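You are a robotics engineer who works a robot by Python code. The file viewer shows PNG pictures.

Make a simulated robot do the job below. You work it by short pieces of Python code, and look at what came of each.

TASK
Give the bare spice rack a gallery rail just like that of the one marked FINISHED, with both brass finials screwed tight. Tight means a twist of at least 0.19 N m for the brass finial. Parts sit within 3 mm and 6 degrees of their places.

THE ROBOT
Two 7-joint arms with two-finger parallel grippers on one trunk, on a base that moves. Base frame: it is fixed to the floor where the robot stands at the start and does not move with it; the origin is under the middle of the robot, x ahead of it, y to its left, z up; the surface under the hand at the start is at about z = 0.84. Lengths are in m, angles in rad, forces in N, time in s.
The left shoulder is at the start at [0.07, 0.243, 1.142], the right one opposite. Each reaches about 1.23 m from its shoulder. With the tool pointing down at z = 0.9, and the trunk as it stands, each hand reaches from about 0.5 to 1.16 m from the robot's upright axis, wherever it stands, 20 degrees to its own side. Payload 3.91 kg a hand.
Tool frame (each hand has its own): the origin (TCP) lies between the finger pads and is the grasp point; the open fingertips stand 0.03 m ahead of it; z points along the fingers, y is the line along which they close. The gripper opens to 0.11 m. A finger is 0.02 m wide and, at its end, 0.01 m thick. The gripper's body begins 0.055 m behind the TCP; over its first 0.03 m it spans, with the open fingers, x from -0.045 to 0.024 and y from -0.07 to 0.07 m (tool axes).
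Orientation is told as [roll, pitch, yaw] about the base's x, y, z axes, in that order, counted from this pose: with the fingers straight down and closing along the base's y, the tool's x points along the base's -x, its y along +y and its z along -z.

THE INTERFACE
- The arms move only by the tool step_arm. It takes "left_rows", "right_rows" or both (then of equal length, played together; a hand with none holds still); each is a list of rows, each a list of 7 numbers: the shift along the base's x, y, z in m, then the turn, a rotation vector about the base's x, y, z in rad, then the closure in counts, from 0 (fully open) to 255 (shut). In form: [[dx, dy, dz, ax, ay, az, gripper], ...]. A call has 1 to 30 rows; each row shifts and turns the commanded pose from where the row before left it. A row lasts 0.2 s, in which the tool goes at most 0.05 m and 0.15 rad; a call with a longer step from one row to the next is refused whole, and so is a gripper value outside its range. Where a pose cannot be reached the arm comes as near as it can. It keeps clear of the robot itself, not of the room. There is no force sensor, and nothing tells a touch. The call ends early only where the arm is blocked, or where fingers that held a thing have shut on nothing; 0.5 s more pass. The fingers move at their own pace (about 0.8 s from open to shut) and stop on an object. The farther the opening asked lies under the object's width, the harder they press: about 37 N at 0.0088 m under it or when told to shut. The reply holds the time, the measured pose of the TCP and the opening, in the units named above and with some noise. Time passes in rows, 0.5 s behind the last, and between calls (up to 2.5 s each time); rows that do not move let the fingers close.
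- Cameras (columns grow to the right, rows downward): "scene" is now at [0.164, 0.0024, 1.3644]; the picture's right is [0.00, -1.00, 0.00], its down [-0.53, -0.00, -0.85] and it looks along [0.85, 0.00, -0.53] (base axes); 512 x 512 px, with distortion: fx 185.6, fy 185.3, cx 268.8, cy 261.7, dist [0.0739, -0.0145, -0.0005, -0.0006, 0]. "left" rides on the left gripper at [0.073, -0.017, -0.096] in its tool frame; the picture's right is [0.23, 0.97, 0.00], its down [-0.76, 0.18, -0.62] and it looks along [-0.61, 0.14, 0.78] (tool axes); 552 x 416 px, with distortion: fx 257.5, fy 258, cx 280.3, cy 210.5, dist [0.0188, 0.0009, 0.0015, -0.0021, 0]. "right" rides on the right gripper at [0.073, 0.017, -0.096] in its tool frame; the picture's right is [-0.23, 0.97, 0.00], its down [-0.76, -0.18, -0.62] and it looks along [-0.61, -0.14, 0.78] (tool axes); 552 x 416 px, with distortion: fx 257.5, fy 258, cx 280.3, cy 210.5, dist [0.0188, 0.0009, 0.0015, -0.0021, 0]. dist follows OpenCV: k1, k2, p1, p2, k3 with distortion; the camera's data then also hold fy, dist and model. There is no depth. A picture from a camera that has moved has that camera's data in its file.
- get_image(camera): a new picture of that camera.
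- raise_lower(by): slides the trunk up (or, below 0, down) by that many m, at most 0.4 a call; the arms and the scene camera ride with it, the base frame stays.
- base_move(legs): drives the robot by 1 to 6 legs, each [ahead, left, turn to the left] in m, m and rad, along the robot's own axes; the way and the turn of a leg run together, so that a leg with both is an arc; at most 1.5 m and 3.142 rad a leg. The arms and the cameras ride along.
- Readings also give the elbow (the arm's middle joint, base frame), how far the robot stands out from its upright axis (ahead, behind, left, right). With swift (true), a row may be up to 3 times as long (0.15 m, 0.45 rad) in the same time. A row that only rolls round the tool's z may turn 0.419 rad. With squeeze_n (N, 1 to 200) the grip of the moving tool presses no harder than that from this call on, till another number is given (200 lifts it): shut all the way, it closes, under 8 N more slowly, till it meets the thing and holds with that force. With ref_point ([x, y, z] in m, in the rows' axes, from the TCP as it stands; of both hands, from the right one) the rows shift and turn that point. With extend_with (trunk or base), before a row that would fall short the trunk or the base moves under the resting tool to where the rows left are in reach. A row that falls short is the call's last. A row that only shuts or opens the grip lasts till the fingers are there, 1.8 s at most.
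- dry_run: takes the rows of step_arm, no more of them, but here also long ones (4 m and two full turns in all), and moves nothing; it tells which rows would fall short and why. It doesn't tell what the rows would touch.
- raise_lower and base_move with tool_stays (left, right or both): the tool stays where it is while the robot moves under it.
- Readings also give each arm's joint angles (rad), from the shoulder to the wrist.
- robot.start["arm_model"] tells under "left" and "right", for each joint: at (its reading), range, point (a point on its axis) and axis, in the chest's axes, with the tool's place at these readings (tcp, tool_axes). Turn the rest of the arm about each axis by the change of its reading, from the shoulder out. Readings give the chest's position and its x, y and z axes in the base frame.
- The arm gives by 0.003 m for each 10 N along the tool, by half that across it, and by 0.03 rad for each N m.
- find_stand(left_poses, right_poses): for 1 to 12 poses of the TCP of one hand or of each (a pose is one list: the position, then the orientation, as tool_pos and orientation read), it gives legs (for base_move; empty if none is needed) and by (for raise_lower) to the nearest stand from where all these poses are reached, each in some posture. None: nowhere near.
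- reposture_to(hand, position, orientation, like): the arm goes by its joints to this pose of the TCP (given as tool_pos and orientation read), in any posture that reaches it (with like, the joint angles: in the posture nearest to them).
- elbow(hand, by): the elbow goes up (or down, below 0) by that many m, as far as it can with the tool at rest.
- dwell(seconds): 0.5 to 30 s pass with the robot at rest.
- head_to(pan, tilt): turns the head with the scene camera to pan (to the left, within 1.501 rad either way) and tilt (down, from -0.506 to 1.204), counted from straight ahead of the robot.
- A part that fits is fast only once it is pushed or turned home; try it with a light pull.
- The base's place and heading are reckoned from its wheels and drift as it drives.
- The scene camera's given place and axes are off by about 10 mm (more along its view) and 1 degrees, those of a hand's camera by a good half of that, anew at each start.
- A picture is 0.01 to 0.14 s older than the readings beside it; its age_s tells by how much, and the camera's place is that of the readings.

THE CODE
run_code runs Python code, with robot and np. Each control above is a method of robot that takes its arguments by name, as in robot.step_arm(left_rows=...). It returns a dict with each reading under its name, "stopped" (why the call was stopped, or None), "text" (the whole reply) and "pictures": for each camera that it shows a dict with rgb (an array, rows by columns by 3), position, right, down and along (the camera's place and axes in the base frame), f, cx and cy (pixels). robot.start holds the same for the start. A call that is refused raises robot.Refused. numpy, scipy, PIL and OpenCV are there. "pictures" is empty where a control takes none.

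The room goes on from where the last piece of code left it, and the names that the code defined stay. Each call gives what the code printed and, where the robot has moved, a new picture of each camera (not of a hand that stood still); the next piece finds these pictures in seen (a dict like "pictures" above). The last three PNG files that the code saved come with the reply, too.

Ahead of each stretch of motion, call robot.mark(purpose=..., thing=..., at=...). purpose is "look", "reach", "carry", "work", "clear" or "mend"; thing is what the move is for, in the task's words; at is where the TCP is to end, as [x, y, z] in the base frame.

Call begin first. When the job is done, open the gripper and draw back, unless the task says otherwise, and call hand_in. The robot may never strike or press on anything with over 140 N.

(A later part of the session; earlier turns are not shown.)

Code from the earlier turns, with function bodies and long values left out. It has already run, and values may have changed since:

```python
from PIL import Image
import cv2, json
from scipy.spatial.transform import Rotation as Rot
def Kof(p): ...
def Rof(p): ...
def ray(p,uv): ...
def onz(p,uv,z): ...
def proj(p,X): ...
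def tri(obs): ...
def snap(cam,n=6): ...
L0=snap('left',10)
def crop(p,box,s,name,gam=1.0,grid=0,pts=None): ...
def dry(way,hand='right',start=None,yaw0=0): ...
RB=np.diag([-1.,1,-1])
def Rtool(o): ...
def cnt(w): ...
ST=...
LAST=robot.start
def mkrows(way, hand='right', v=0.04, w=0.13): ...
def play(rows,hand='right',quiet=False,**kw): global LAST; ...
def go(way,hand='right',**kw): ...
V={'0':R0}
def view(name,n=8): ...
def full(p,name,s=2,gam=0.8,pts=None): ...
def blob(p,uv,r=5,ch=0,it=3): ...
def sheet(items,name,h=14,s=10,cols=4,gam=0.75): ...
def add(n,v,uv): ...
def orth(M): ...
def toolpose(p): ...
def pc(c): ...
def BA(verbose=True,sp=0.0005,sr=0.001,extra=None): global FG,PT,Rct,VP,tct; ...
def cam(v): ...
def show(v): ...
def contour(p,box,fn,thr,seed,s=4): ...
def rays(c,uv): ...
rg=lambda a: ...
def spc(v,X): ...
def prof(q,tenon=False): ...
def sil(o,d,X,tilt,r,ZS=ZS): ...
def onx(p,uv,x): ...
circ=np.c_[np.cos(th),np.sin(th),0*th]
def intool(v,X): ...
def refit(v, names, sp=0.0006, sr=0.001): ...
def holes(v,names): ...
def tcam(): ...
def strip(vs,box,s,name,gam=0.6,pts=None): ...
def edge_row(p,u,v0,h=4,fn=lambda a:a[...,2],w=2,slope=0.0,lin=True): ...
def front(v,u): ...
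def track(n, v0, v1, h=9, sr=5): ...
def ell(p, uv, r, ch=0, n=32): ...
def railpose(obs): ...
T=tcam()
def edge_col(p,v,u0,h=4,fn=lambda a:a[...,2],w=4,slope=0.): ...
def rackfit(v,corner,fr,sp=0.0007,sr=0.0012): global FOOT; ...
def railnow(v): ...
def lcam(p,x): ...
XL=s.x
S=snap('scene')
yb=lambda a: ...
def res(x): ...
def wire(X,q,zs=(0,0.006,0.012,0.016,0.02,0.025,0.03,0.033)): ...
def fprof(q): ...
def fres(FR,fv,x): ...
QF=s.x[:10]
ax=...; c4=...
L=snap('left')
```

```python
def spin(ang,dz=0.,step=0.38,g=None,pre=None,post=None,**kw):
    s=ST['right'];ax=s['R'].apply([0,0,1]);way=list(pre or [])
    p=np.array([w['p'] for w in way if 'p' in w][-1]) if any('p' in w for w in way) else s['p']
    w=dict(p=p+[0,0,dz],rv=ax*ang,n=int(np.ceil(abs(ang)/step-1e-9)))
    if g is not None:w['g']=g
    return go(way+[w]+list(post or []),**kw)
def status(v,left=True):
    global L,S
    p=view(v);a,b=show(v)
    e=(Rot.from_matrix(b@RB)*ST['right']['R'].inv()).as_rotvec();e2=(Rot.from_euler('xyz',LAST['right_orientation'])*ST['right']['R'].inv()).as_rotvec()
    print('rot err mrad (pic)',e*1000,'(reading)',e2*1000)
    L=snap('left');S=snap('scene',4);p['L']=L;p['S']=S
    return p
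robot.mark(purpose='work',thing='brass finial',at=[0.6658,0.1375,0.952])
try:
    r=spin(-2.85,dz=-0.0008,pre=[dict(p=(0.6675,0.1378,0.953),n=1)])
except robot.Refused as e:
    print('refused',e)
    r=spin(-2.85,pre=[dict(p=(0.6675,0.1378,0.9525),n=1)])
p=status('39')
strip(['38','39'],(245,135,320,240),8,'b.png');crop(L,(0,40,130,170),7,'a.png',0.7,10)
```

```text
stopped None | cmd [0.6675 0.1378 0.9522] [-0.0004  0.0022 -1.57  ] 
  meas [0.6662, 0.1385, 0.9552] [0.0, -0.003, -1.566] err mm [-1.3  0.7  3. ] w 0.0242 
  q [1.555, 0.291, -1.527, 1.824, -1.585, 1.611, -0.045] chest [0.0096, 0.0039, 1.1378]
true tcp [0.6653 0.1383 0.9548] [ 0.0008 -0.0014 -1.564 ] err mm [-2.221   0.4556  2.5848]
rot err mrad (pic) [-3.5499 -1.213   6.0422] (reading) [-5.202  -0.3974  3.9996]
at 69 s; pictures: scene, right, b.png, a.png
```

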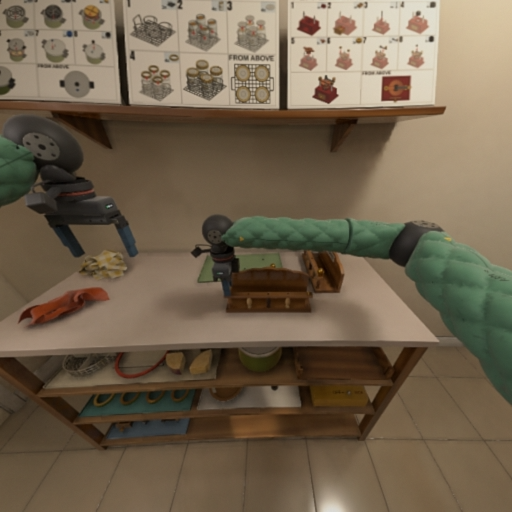

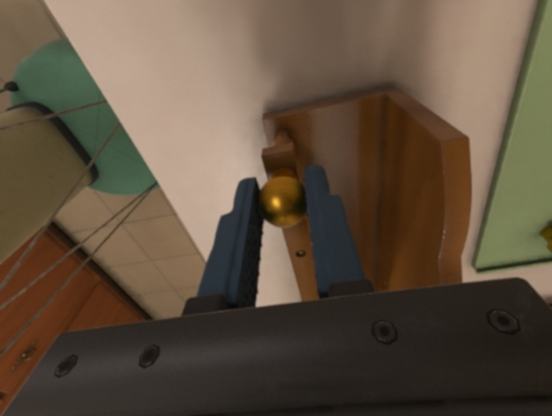

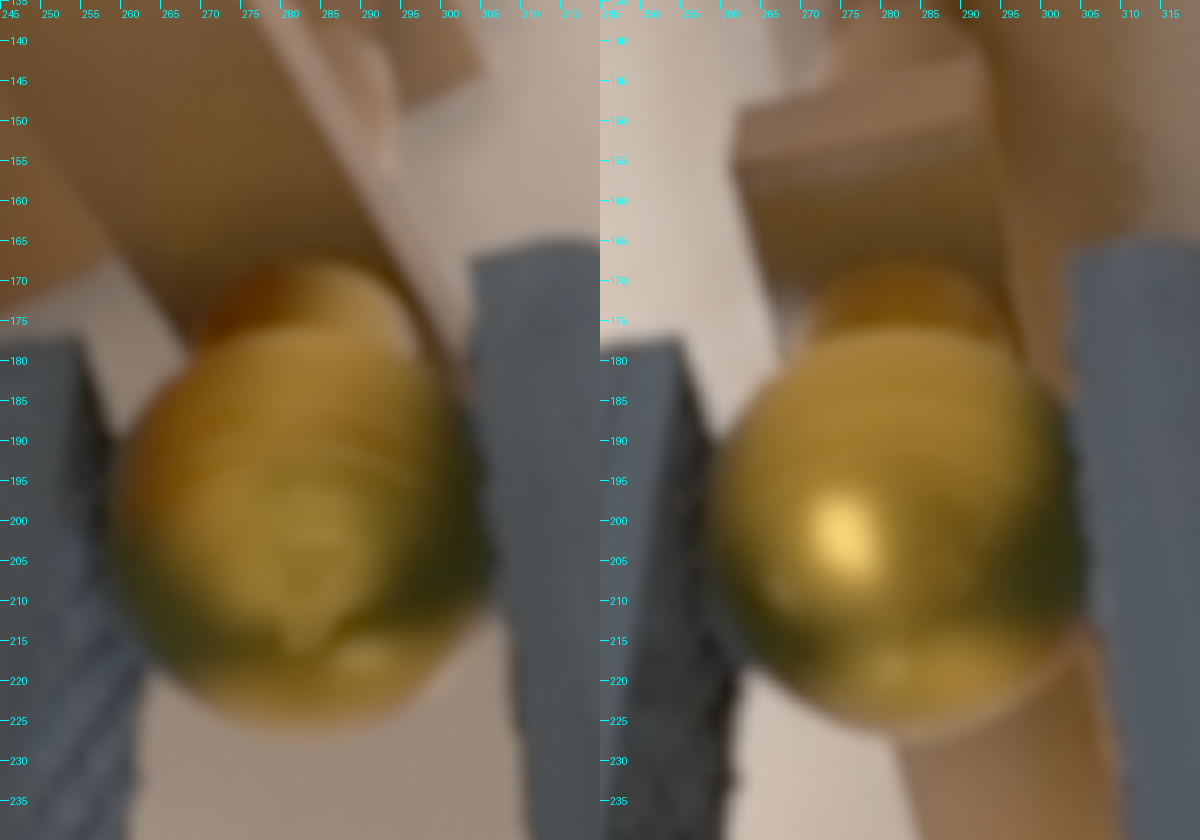

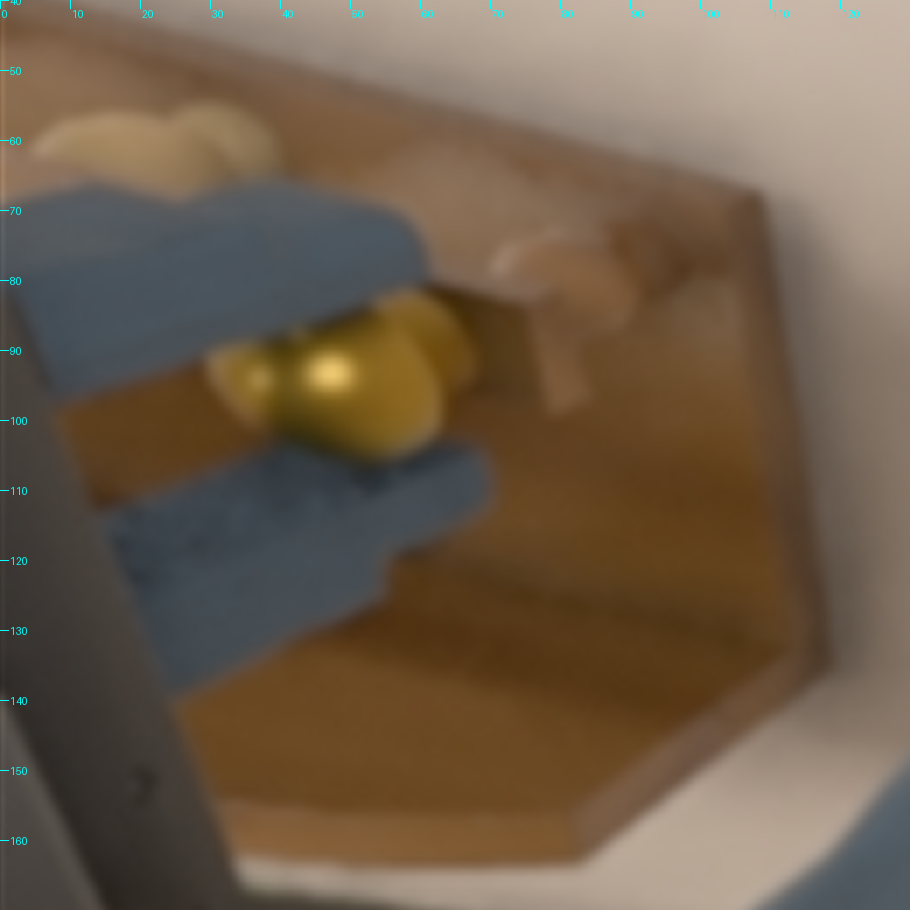

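```python
def shift(a,b,box):
    x0,y0,x1,y1=box;A=a['rgb'][y0:y1,x0:x1].mean(-1).astype(np.float32);B=b['rgb'].mean(-1).astype(np.float32)
    M=np.array([[1,0,x0],[0,1,y0]],np.float32)
    cc,M=cv2.findTransformECC(A,B,M,cv2.MOTION_TRANSLATION,(3,100,1e-6),None,1);return M[:,2]-[x0,y0]
def hil(p,uv,r=4):
    return blob({'rgb':255-p['rgb']},uv,r,ch=1,it=6)
def lstat(v,uv=(47,93)):
    Lv=V[v]['L'];d=shift(V['39']['L'],Lv,(95,55,125,80));d2=shift(V['39']['L'],Lv,(190,180,225,205));h=hil(Lv,uv+d)
    print(v,'rack',d,'tray',d2,'highlight rel',h-d)
r=spin(-2.92,dz=-0.0003)
p=status('40');lstat('39');lstat('40')
strip(['38','40'],(245,135,320,240),8,'b.png');crop(L,(0,40,130,170),7,'a.png',0.7,10)
```

```text
stopped None | cmd [0.6675 0.1378 0.9519] [-0.0001 -0.0022  1.7932] 
  meas [0.6659, 0.1376, 0.9541] [-0.003, 0.0, 1.795] err mm [-1.6 -0.2  2.2] w 0.0242 
  q [1.529, 0.291, -1.501, 1.826, -1.606, 1.634, 2.878] chest [0.0097, 0.0039, 1.138]
true tcp [0.6656 0.1385 0.9553] [-0.0047  0.      1.7934] err mm [-1.8988  0.6688  3.3777]
rot err mrad (pic) [-1.2151 -4.9691  0.2157] (reading) [-1.5381 -3.3121  1.8103]
39 rack [0. 0.] tray [0. 0.] highlight rel [47.3057 93.2351]
40 rack [-0.1042 -0.1994] tray [-0.0371 -0.1611] highlight rel [47.7106 93.0205]
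at 71 s; pictures: scene, right, b.png, a.png
```

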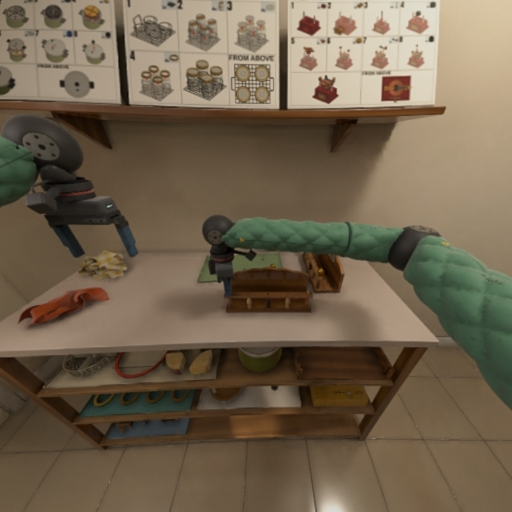

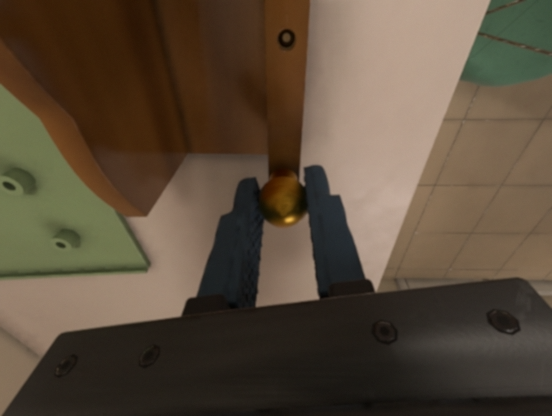

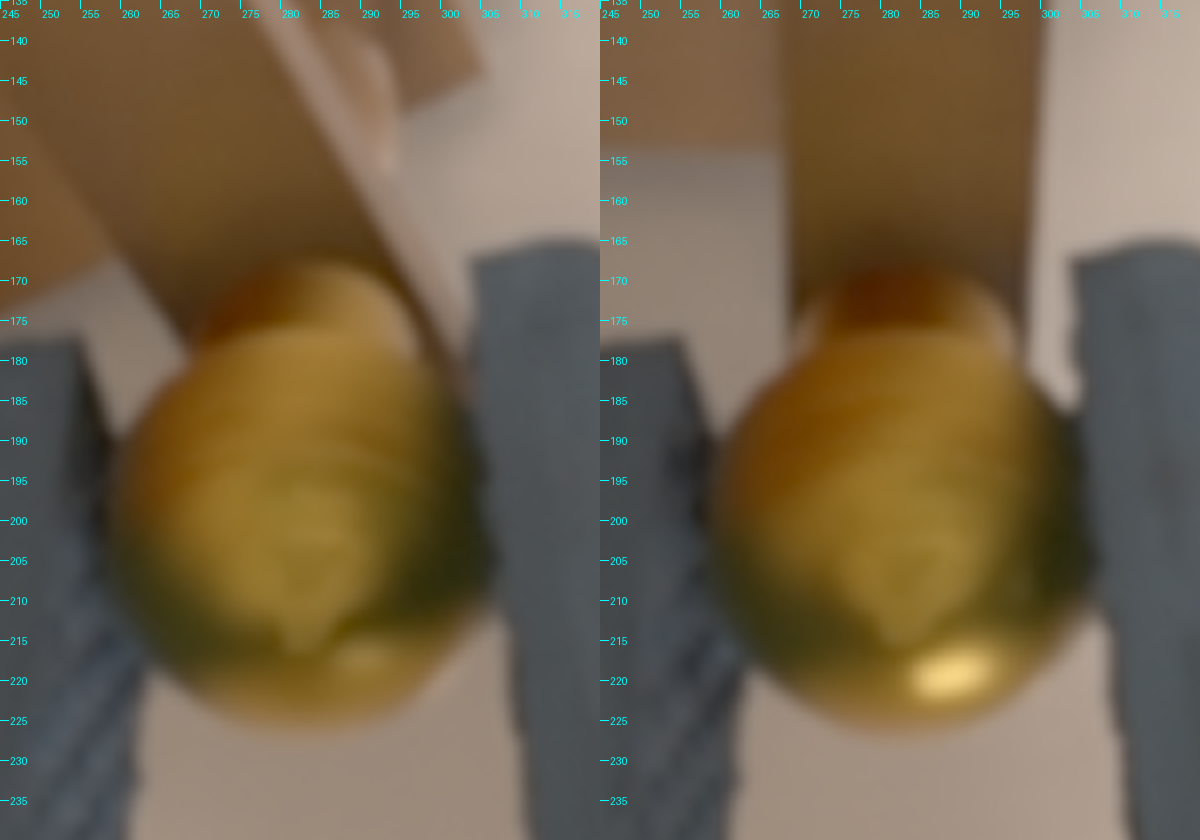

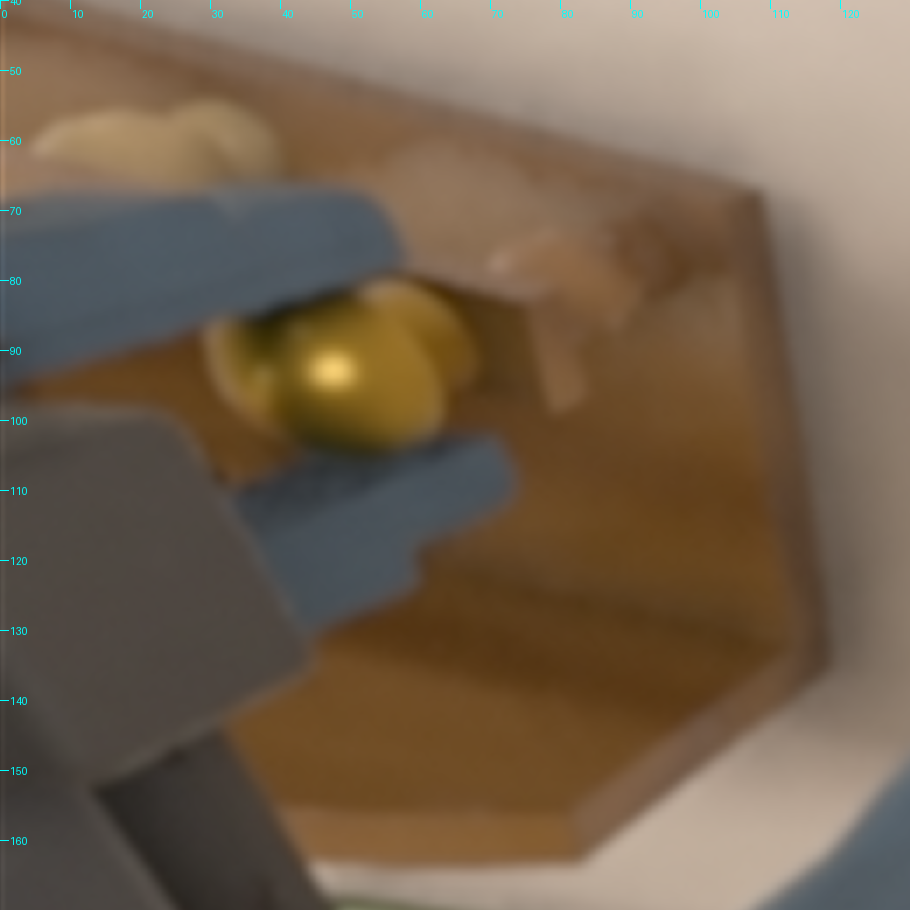

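```python
XY=[0.6675,0.1378]
def rewind(z,ang=5.77,sq=16):
    return spin(ang,step=0.41,pre=[dict(p=XY+[z],n=1),dict(g=cnt(0.036),n=1)],post=[dict(g=255,n=1)],squeeze_n=sq)
r=rewind(0.954)
p=status('41');lstat('41')
r=spin(-5.77,dz=-0.002)
p=status('42');lstat('42')
strip(['41','42'],(245,135,320,240),8,'b.png');crop(L,(0,40,130,170),7,'a.png',0.7,10)
```

```text
stopped None | cmd [0.6675 0.1378 0.954 ] [ 0.001 -0.002  1.28 ] 
  meas [0.6662, 0.1361, 0.9549] [-0.001, 0.001, 1.284] err mm [-1.3 -1.7  0.9] w 0.0242 
  q [1.553, 0.293, -1.532, 1.826, -1.588, 1.606, -2.896] chest [0.0102, 0.0037, 1.1407]
true tcp [0.6662 0.1374 0.9548] [-0.0012  0.0021  1.2846] err mm [-1.3289 -0.4231  0.7691]
rot err mrad (pic) [-4.5432 -0.9615  4.555 ] (reading) [-3.4454 -1.0628  3.999 ]
41 rack [-0.2182 -0.1132] tray [-0.0979 -0.1799] highlight rel [47.7977 93.1648]
stopped None | cmd [0.6675 0.1378 0.952 ] [-0.0001 -0.0022  1.7932] 
  meas [0.6669, 0.1375, 0.9541] [-0.002, 0.002, 1.794] err mm [-0.6 -0.3  2.1] w 0.024 
  q [1.52, 0.291, -1.497, 1.826, -1.613, 1.637, 2.876] chest [0.01, 0.0036, 1.1405]
true tcp [0.6657 0.1389 0.9536] [-0.0024 -0.0002  1.7959] err mm [-1.8036  1.1434  1.5544]
rot err mrad (pic) [-1.4946 -2.717   2.7308] (reading) [-3.7112 -2.778   0.8133]
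42 rack [-0.2429 -0.1473] tray [-0.234  -0.1901] highlight rel [48.1557 92.7102]
at 80 s; pictures: scene, b.png, a.png
```

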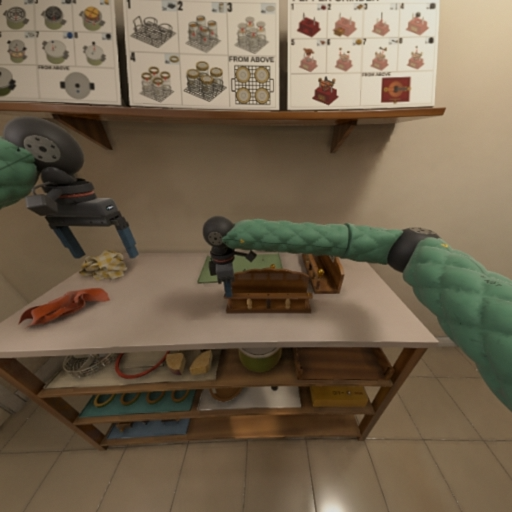

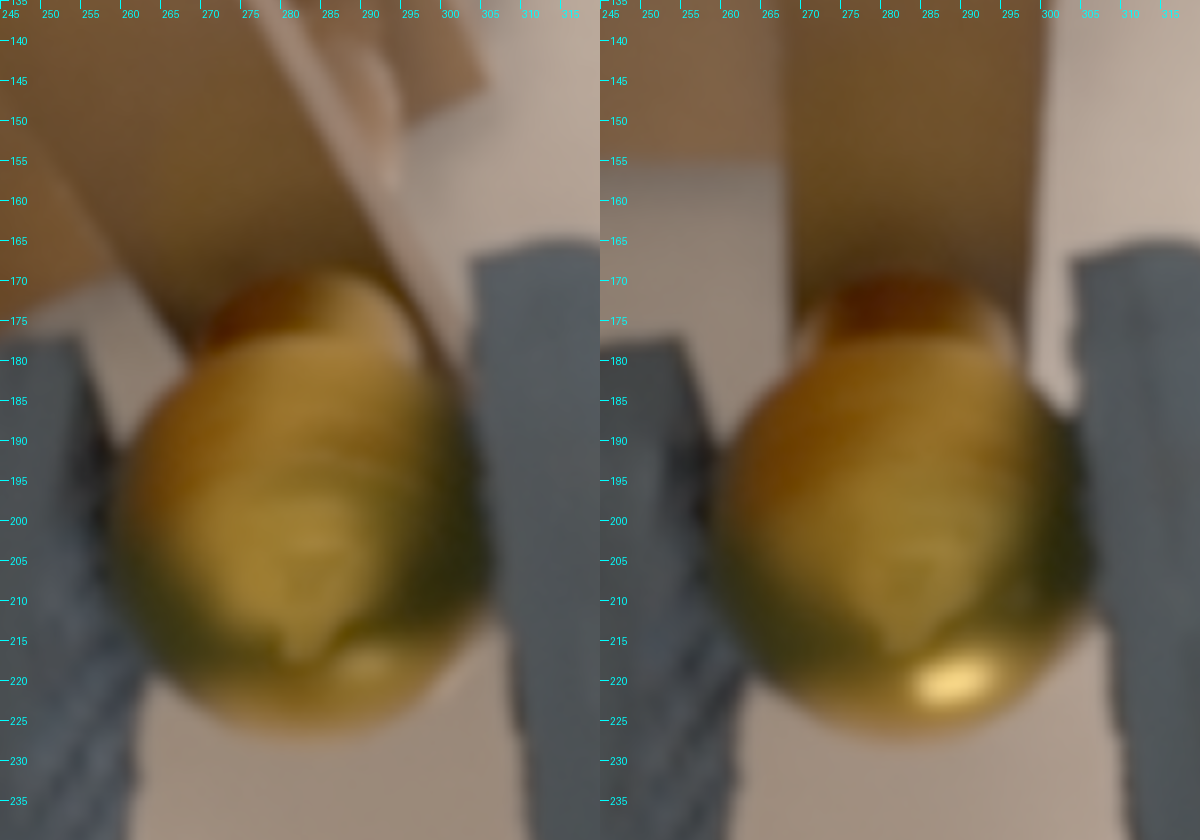

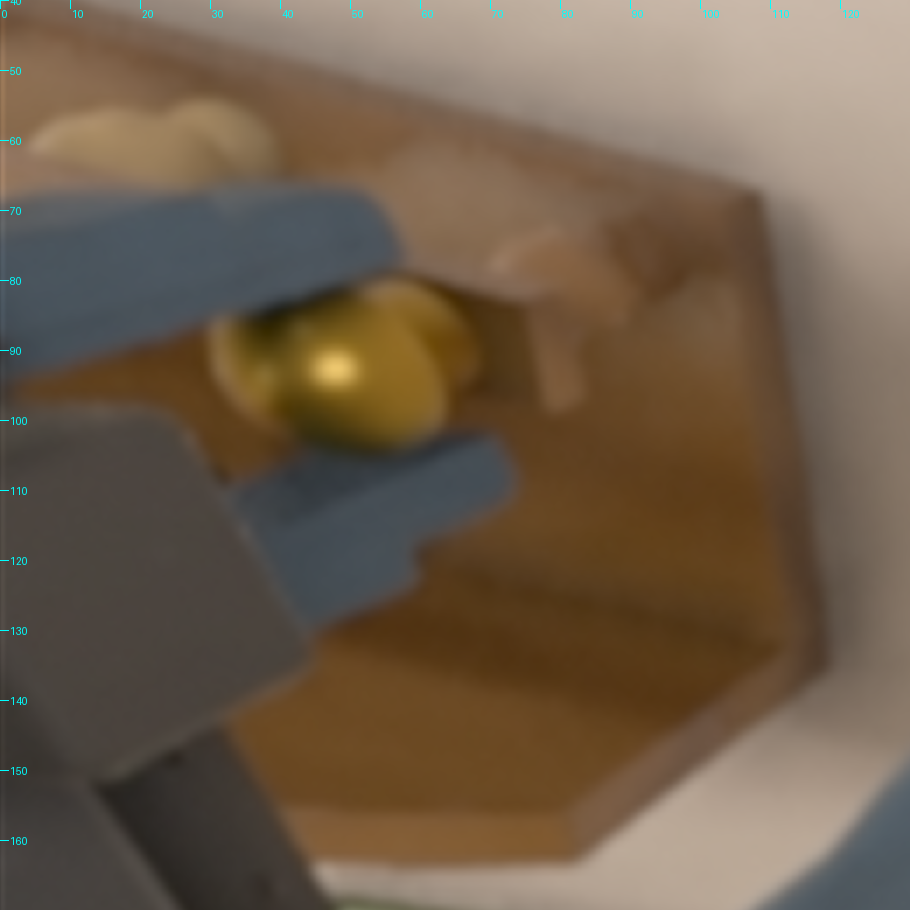

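```python
Lc=lcam(L0,XL)
d0=shift(L0,V['42']['L'],(95,55,125,80));print(d0)
Xs=np.array([0.6658,0.1378,0.9157])
for g in (0,0.001,0.002): print(g,proj(Lc,Xs+[0,0,g])+d0,(proj(Lc,Xs+[0,0,g]+0.008*circ)+d0)[:,0].max(),(proj(Lc,wire(Xs+[0,0,g],QF))+d0)[:,0].min())
ims=[]
for v in ['40','42']:
    crop(V[v]['L'],(25,72,90,110),14,'/tmp/_t.bmp',0.6,5,proj(Lc,wire(Xs,QF,(0,0.017,0.032)))+d0);ims.append(np.array(Image.open('/tmp/_t.bmp')))
Image.fromarray(np.vstack(ims)).save('a.png')
for v in ['38','41','40','42']:
    c4,ax=ell(V[v],proj(cam(v),PT['q4'])[0],13);print(v,c4,ax)
print(shift(V['40'],V['42'],(170,135,215,175)),shift(V['40'],V['42'],(120,195,165,230)),shift(V['40'],V['42'],(45,220,90,260)),shift(V['40'],V['42'],(268,215,298,235)))
```

```text
[0.405  0.7585]
0 [[63.1398 88.3296]] 71.1169696427639 34.41257598483284
0.001 [[62.5586 88.5426]] 70.56240756914374 33.69516770567151
0.002 [[61.9742 88.7567]] 70.0048802694331 32.9735120366816
38 [210.5817  61.0221] (17.029502868652344, 20.719482421875)
41 [211.4228  62.6731] (17.148414611816406, 20.337894439697266)
40 [286.5731  38.3995] (17.164501190185547, 20.252485275268555)
42 [287.0693  39.8318] (17.94537353515625, 18.22886848449707)
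[-0.7505  1.6047] [-0.5987  1.6552] [-0.9474  1.474 ] [0.3248 0.8697]
at 80 s; pictures: a.png
```

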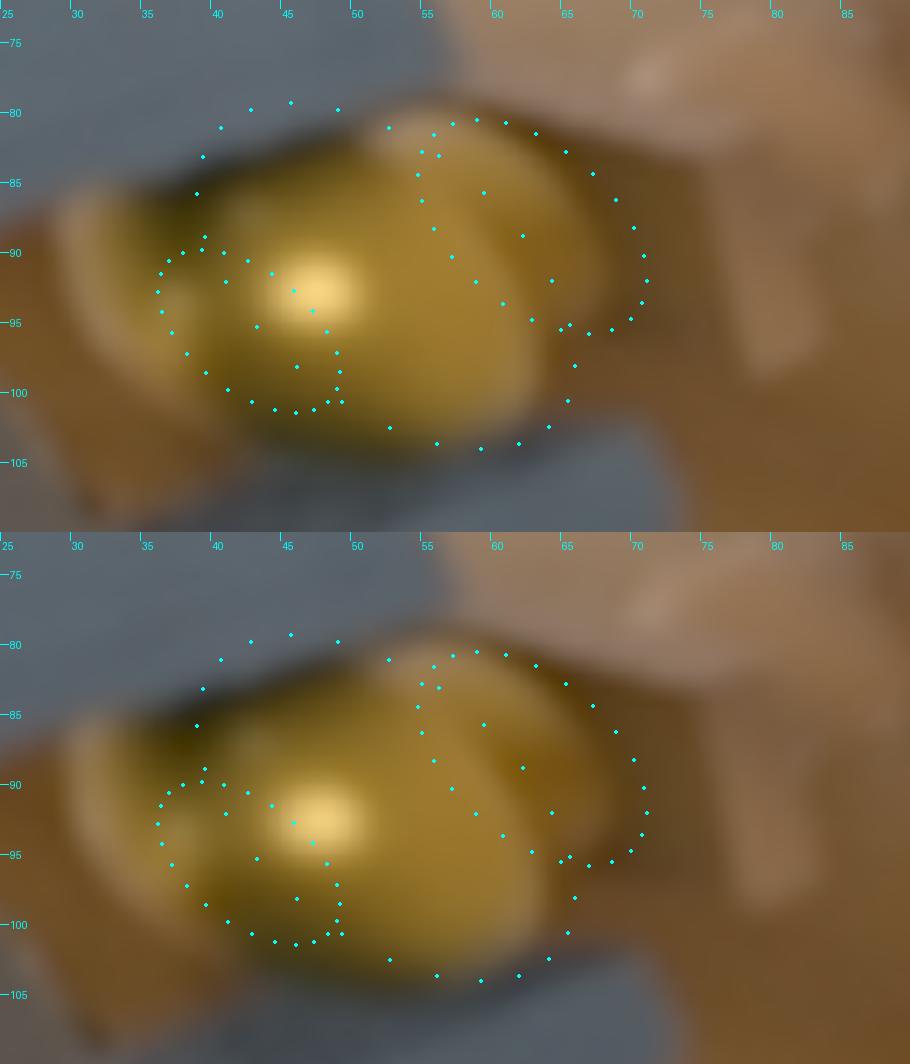

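```python
r=rewind(0.953)
r=spin(-5.77,dz=-0.002)
p=status('43');lstat('43')
print(shift(V['42'],V['43'],(170,135,215,175)),shift(V['42'],V['43'],(120,195,165,230)),shift(V['42'],V['43'],(45,220,90,260)),shift(V['42'],V['43'],(268,215,298,235)))
strip(['42','43'],(245,135,320,240),8,'b.png');crop(L,(0,40,130,170),7,'a.png',0.7,10)
```

```text
stopped None | cmd [0.6675 0.1378 0.953 ] [ 0.001 -0.002  1.28 ] 
  meas [0.6662, 0.138, 0.9549] [0.0, -0.001, 1.281] err mm [-1.3  0.2  1.9] w 0.024 
  q [1.553, 0.293, -1.532, 1.826, -1.587, 1.6, -2.892] chest [0.0099, 0.0036, 1.1402]
stopped None | cmd [0.6675 0.1378 0.951 ] [-0.0001 -0.0022  1.7932] 
  meas [0.6663, 0.1382, 0.9531] [-0.001, 0.002, 1.793] err mm [-1.2  0.4  2.1] w 0.024 
  q [1.518, 0.291, -1.494, 1.826, -1.614, 1.641, 2.88] chest [0.011, 0.0034, 1.1397]
true tcp [0.6665 0.1384 0.9526] [-0.0031  0.0018  1.7934] err mm [-1.012   0.5706  1.6218]
rot err mrad (pic) [-3.2798 -3.7909  0.2239] (reading) [-3.9331 -1.8007 -0.1865]
43 rack [ 0.1758 -0.083 ] tray [-0.0851 -0.2304] highlight rel [48.8994 92.4409]
[-0.0126 -0.9135] [-0.3164 -0.8013] [-0.042  -0.4049] [-0.3299 -2.0602]
at 89 s; pictures: scene, b.png, a.png
```

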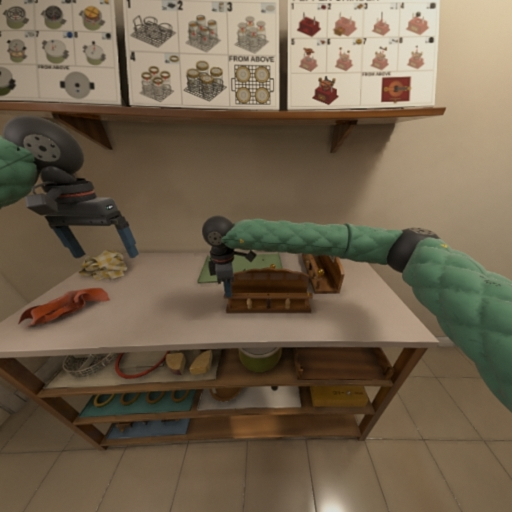

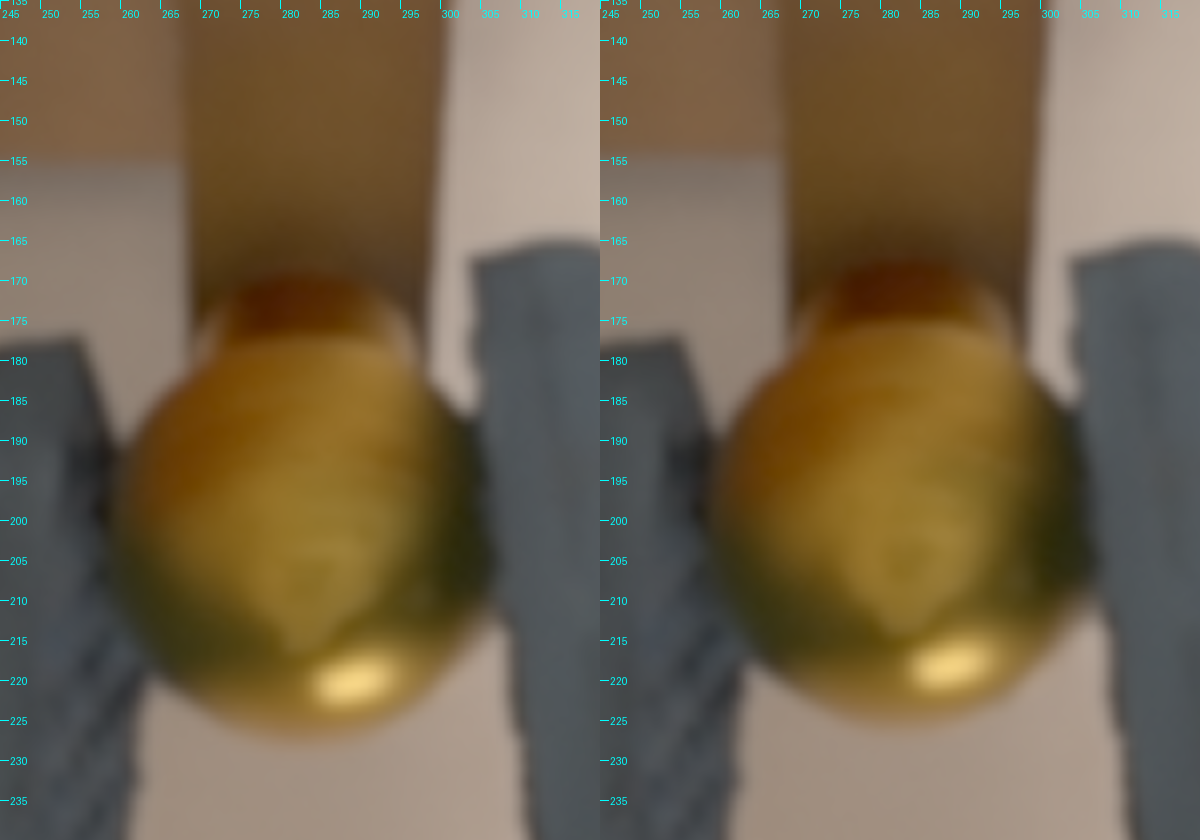

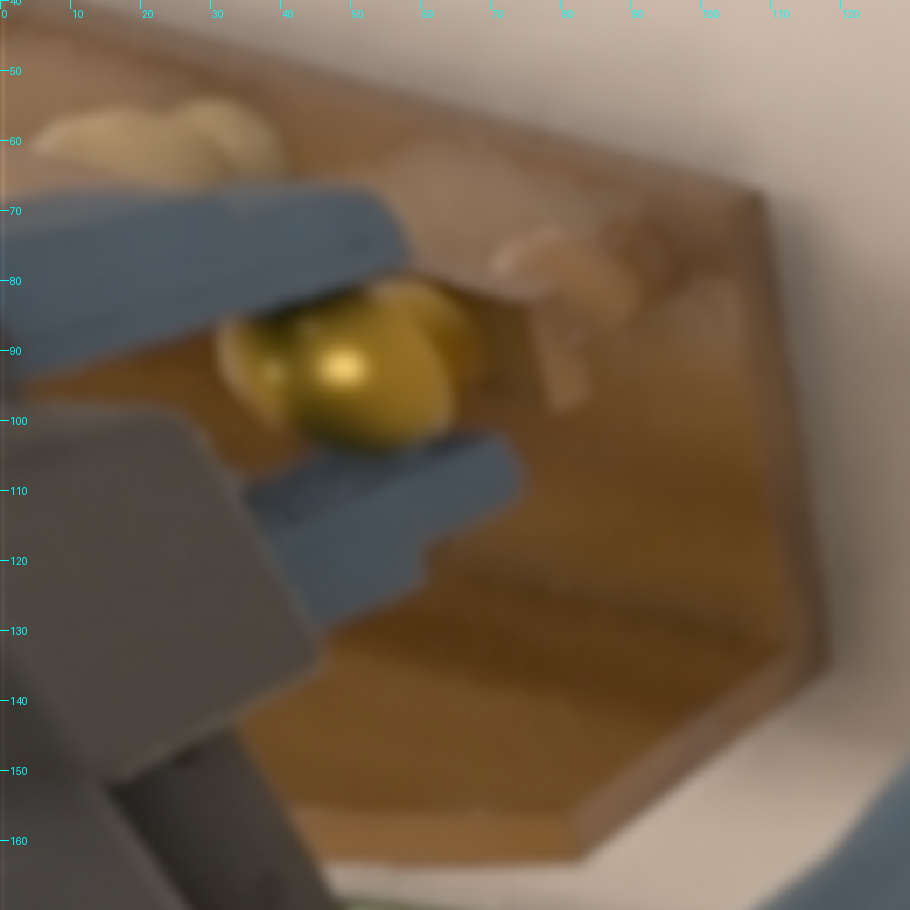

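```python
def rackmove(v,ref='39'):
    a,b=V[ref]['S'],V[v]['S']
    return shift(a,b,(278,296,316,316))-shift(a,b,(318,240,348,296))
r=rewind(0.952,sq=8)
p=status('44');lstat('44');print(rackmove('44'))
for k,v in enumerate(['45','46','47']):
    r=spin(-5.77/3,dz=-0.0005)
    p=status(v);lstat(v);m=rackmove(v);print('rack in scene',m)
    if np.abs(m).max()>0.8: break
crop(L,(0,40,130,170),7,'a.png',0.7,10);strip(['43',v],(245,135,320,240),8,'b.png')
```

```text
stopped None | cmd [0.6675 0.1378 0.952 ] [ 0.001 -0.002  1.28 ] 
  meas [0.6656, 0.1378, 0.9524] [0.001, 0.002, 1.285] err mm [-1.9  0.   0.4] w 0.0243 
  q [1.559, 0.293, -1.539, 1.826, -1.585, 1.597, -2.896] chest [0.0095, 0.0041, 1.1403]
true tcp [0.6658 0.1374 0.9533] [-0.0002  0.0022  1.2862] err mm [-1.7298 -0.3501  1.3412]
rot err mrad (pic) [-4.4022  0.0298  6.1739] (reading) [-3.8349  1.1373  5.    ]
44 rack [0.075 0.082] tray [-0.0721 -0.171 ] highlight rel [48.9948 92.7279]
[0.1012 0.094 ]
stopped None | cmd [0.6675 0.1378 0.9515] [ 0.0015  0.0016 -0.6433] 
  meas [0.6656, 0.138, 0.9521] [-0.003, 0.003, -0.643] err mm [-1.9  0.2  0.6] w 0.0243 
  q [1.541, 0.295, -1.522, 1.824, -1.593, 1.611, -0.969] chest [0.0096, 0.0044, 1.1403]
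true tcp [0.666  0.1372 0.9518] [-0.0014  0.0025 -0.643 ] err mm [-1.5054 -0.619   0.3409]
rot err mrad (pic) [-1.7997  2.447   0.2987] (reading) [-2.8041  3.8148  0.3416]
45 rack [-0.4195  0.161 ] tray [-0.0445 -0.1683] highlight rel [48.9699 92.5453]
rack in scene [ 0.3316 -0.5308]
stopped None | cmd [0.6675 0.1378 0.951 ] [-0.0021  0.0009 -2.5667] 
  meas [0.6656, 0.1386, 0.9521] [-0.001, 0.005, -2.567] err mm [-1.9  0.8  1.1] w 0.0242 
  q [1.534, 0.295, -1.513, 1.827, -1.604, 1.618, 0.956] chest [0.0105, 0.003, 1.14]
true tcp [0.6659 0.1374 0.9537] [-0.0039  0.0035 -2.5653] err mm [-1.6488 -0.444   2.7118]
rot err mrad (pic) [ 2.9558 -1.216   1.3467] (reading) [ 1.3547 -4.0372 -0.3365]
46 rack [-0.9738 -0.9709] tray [-0.0206 -0.1192] highlight rel [47.3557 87.7834]
rack in scene [ 0.3259 -0.8051]
at 97 s; pictures: scene, right, a.png, b.png
```

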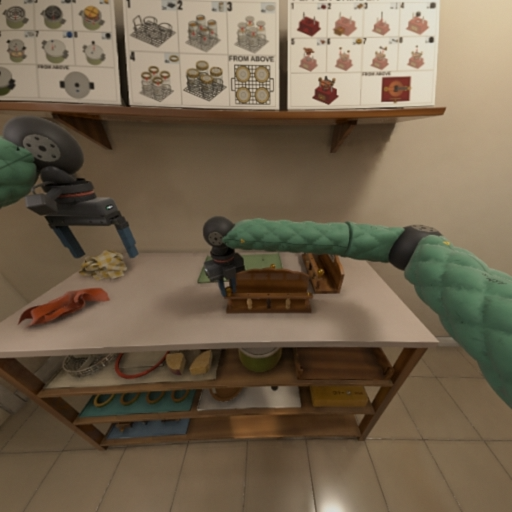

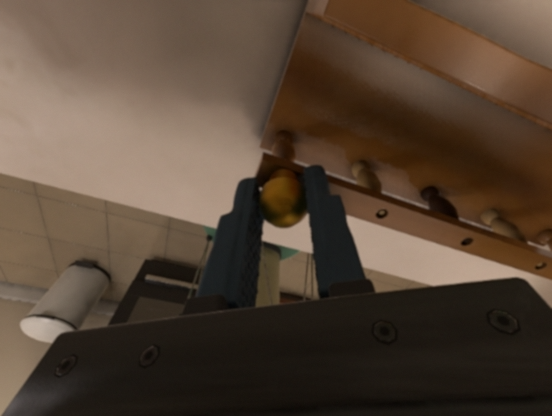

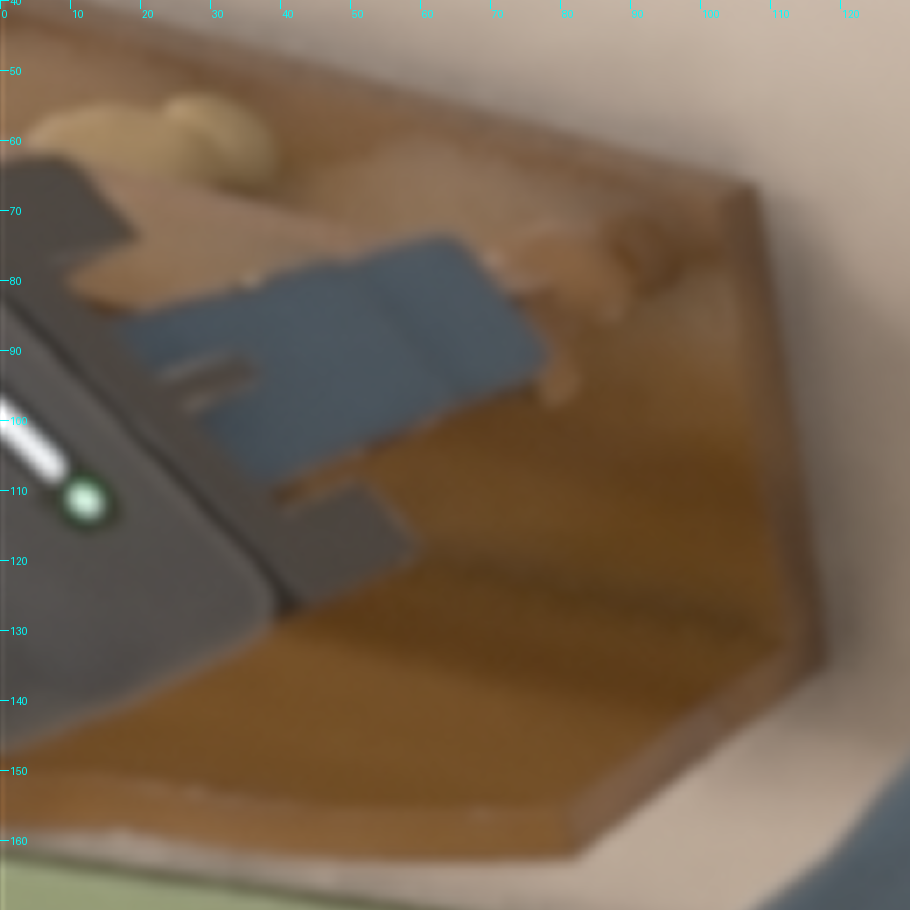

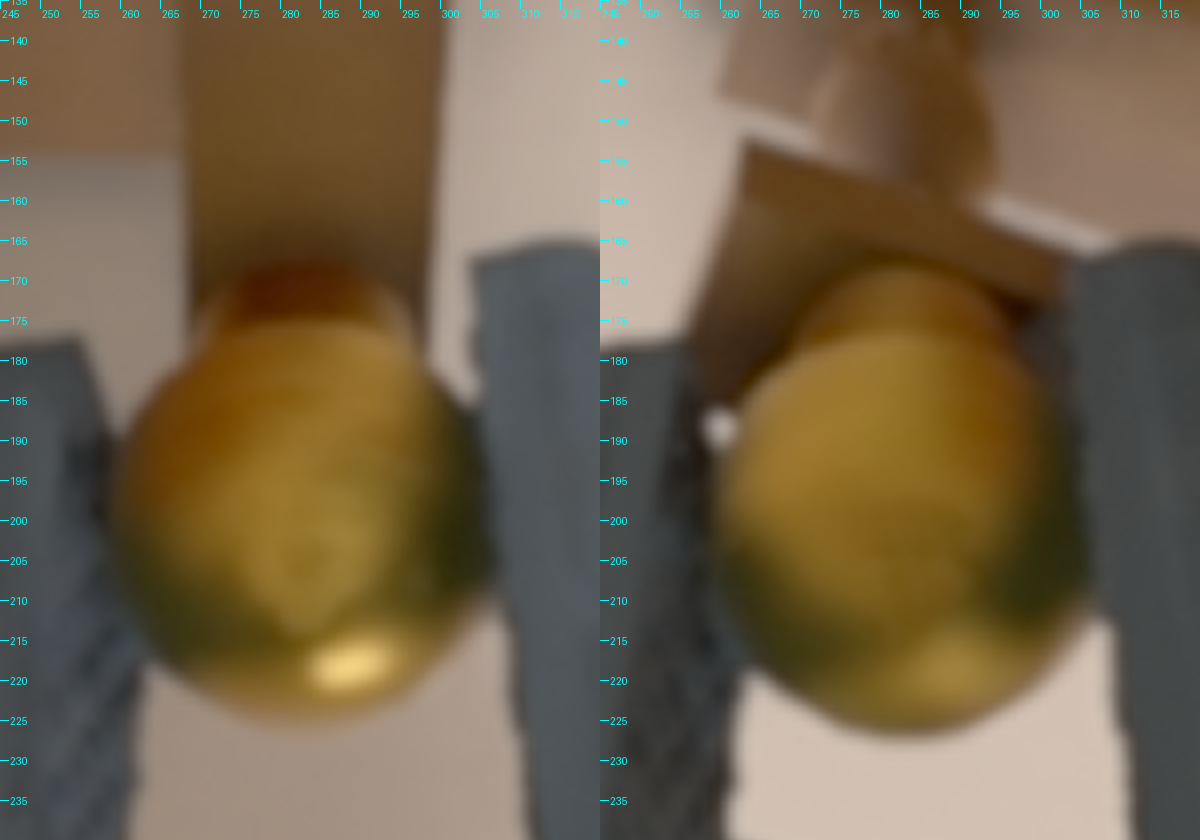

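```python
r=spin(-5.77/3,dz=-0.0005)
p=status('47');lstat('47');print(rackmove('47'),rackmove('43'))
print(shift(V['43'],V['47'],(170,135,215,175)),shift(V['43'],V['47'],(120,195,165,230)),shift(V['43'],V['47'],(45,220,90,260)),shift(V['43'],V['47'],(268,215,298,235)))
strip(['43','47'],(245,135,320,240),8,'b.png')
def lpair(vs,name):
    ims=[]
    for v in vs:
        d0=shift(L0,V[v]['L'],(95,55,125,80))
        crop(V[v]['L'],(25,72,90,110),14,'/tmp/_t.bmp',0.6,5,proj(Lc,wire(Xs,QF,(0,0.017)))+d0);ims.append(np.array(Image.open('/tmp/_t.bmp')))
    Image.fromarray(np.vstack(ims)).save(name)
lpair(['43','47'],'a.png')
```

```text
stopped None | cmd [0.6675 0.1378 0.9505] [-0.0001 -0.0022  1.7932] 
  meas [0.6656, 0.1386, 0.9517] [-0.001, -0.003, 1.791] err mm [-1.9  0.8  1.2] w 0.0242 
  q [1.515, 0.293, -1.494, 1.826, -1.618, 1.639, 2.882] chest [0.0102, 0.0029, 1.1404]
true tcp [0.6652 0.1378 0.9531] [-0.0011 -0.0004  1.7907] err mm [-2.3397  0.03    2.646 ]
rot err mrad (pic) [-1.5998 -1.3949 -2.4698] (reading) [ 0.9432 -0.6993 -2.1888]
47 rack [ 0.0777 -0.2775] tray [-0.0481 -0.1817] highlight rel [49.4615 92.2044]
[ 0.0805 -0.6496] [ 0.0773 -0.8354]
[-0.4193  1.7865] [-0.0763  2.3067] [-0.1425  1.7399] [0.3625 1.599 ]
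at 99 s; pictures: scene, right, b.png, a.png
```

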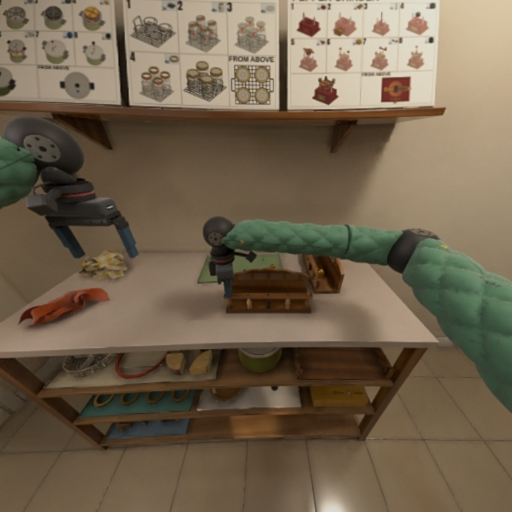

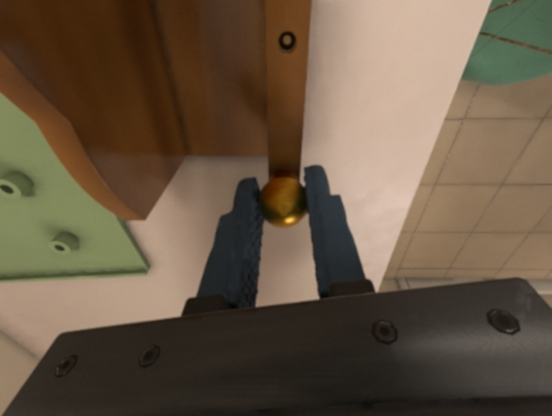

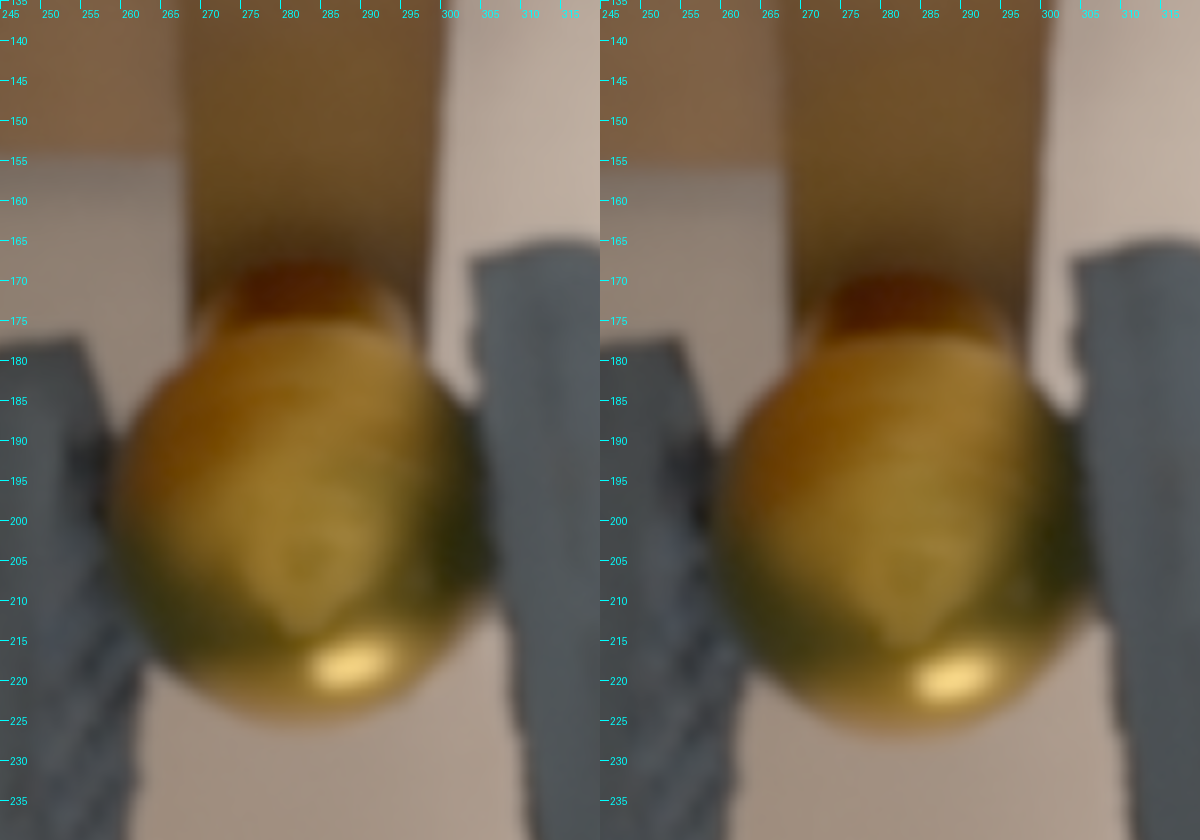

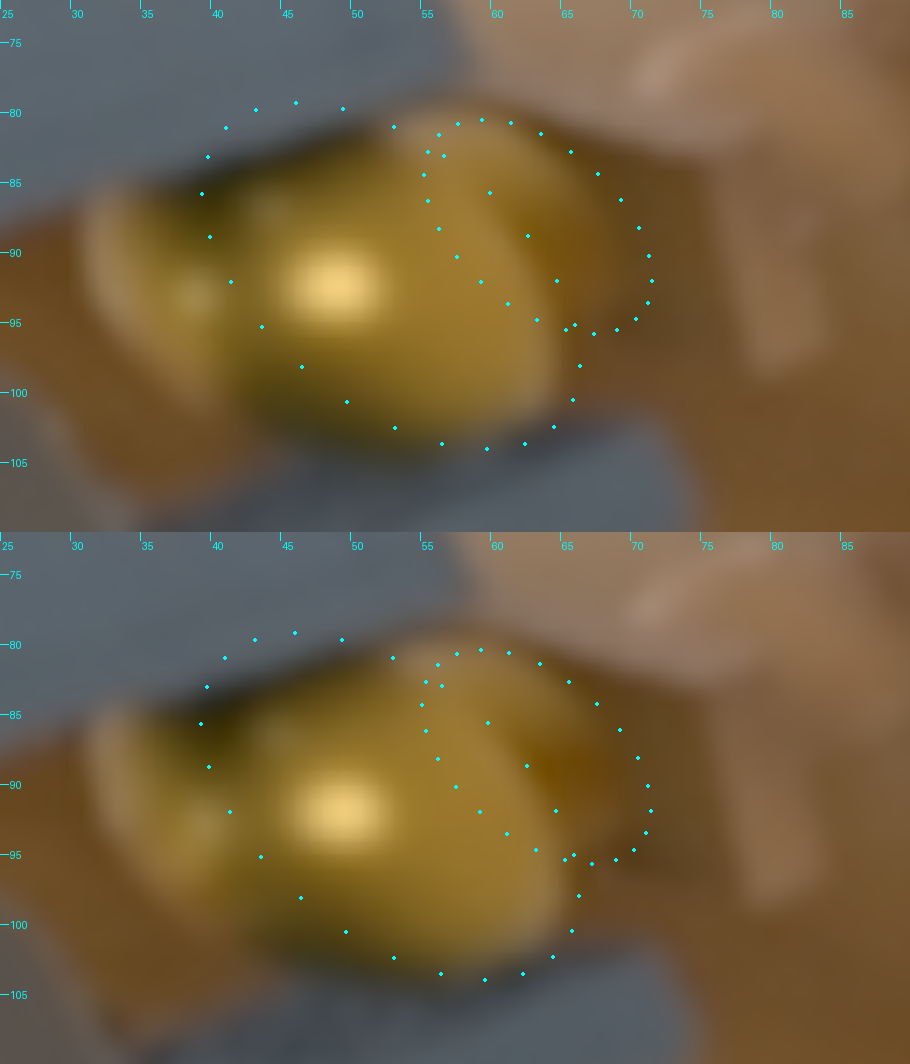

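```python
r=rewind(0.9512,sq=8)
p=status('48');lstat('48',(49.5,92));print(rackmove('48','47'))
for a,v in [(1.45,'49'),(1.45,'50')]:
    r=spin(-a,dz=-0.0004)
    p=status(v);lstat(v,(49.5,92));m=rackmove(v,'47');print('rack in scene',m)
    if np.abs(m).max()>1.2: break
lpair(['47',v],'a.png');strip(['39',v],(245,135,320,240),8,'b.png')
```

```text
stopped None | cmd [0.6675 0.1378 0.9512] [ 0.001 -0.002  1.28 ] 
  meas [0.6658, 0.1388, 0.9525] [-0.002, -0.001, 1.281] err mm [-1.7  1.   1.3] w 0.0242 
  q [1.553, 0.293, -1.536, 1.826, -1.59, 1.6, -2.892] chest [0.0101, 0.0032, 1.1415]
true tcp [0.6662 0.1385 0.9532] [-0.0004  0.0007  1.281 ] err mm [-1.3332  0.6945  1.9567]
rot err mrad (pic) [-2.9683 -0.56    0.9554] (reading) [-1.8169 -2.5882  0.9955]
48 rack [0.0564 0.0958] tray [-0.0795 -0.169 ] highlight rel [49.6123 92.4345]
[0.0278 0.5314]
stopped None | cmd [0.6675 0.1378 0.9508] [ 0.0021  0.0008 -0.17  ] 
  meas [0.665, 0.1383, 0.9541] [-0.001, 0.0, -0.17] err mm [-2.5  0.5  3.3] w 0.0242 
  q [1.548, 0.293, -1.531, 1.824, -1.59, 1.604, -1.442] chest [0.01, 0.0033, 1.142]
true tcp [0.6669 0.1383 0.9516] [-0.0005  0.0026 -0.1693] err mm [-0.5803  0.5354  0.8195]
rot err mrad (pic) [-2.2722  2.262   0.6682] (reading) [-3.1883 -0.2154 -0.0006]
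49 rack [-0.1848 -0.0479] tray [-0.0784 -0.1566] highlight rel [49.5235 91.843 ]
rack in scene [0.1231 0.6147]
stopped None | cmd [0.6675 0.1378 0.9504] [-0.0005  0.0022 -1.62  ] 
  meas [0.6669, 0.1373, 0.9525] [-0.004, 0.0, -1.616] err mm [-0.6 -0.5  2.1] w 0.0243 
  q [1.532, 0.293, -1.515, 1.824, -1.6, 1.618, 0.003] chest [0.0101, 0.0031, 1.142]
true tcp [0.6666 0.137  0.9516] [-0.003   0.0002 -1.6171] err mm [-0.8521 -0.7923  1.2341]
rot err mrad (pic) [-1.8089  2.6256  2.8725] (reading) [-2.0132  3.6066  4.0034]
50 rack [0.2235 0.2881] tray [ 0.0011 -0.2172] highlight rel [49.8209 92.3162]
rack in scene [0.0431 0.8157]
at 107 s; pictures: scene, right, a.png, b.png
```

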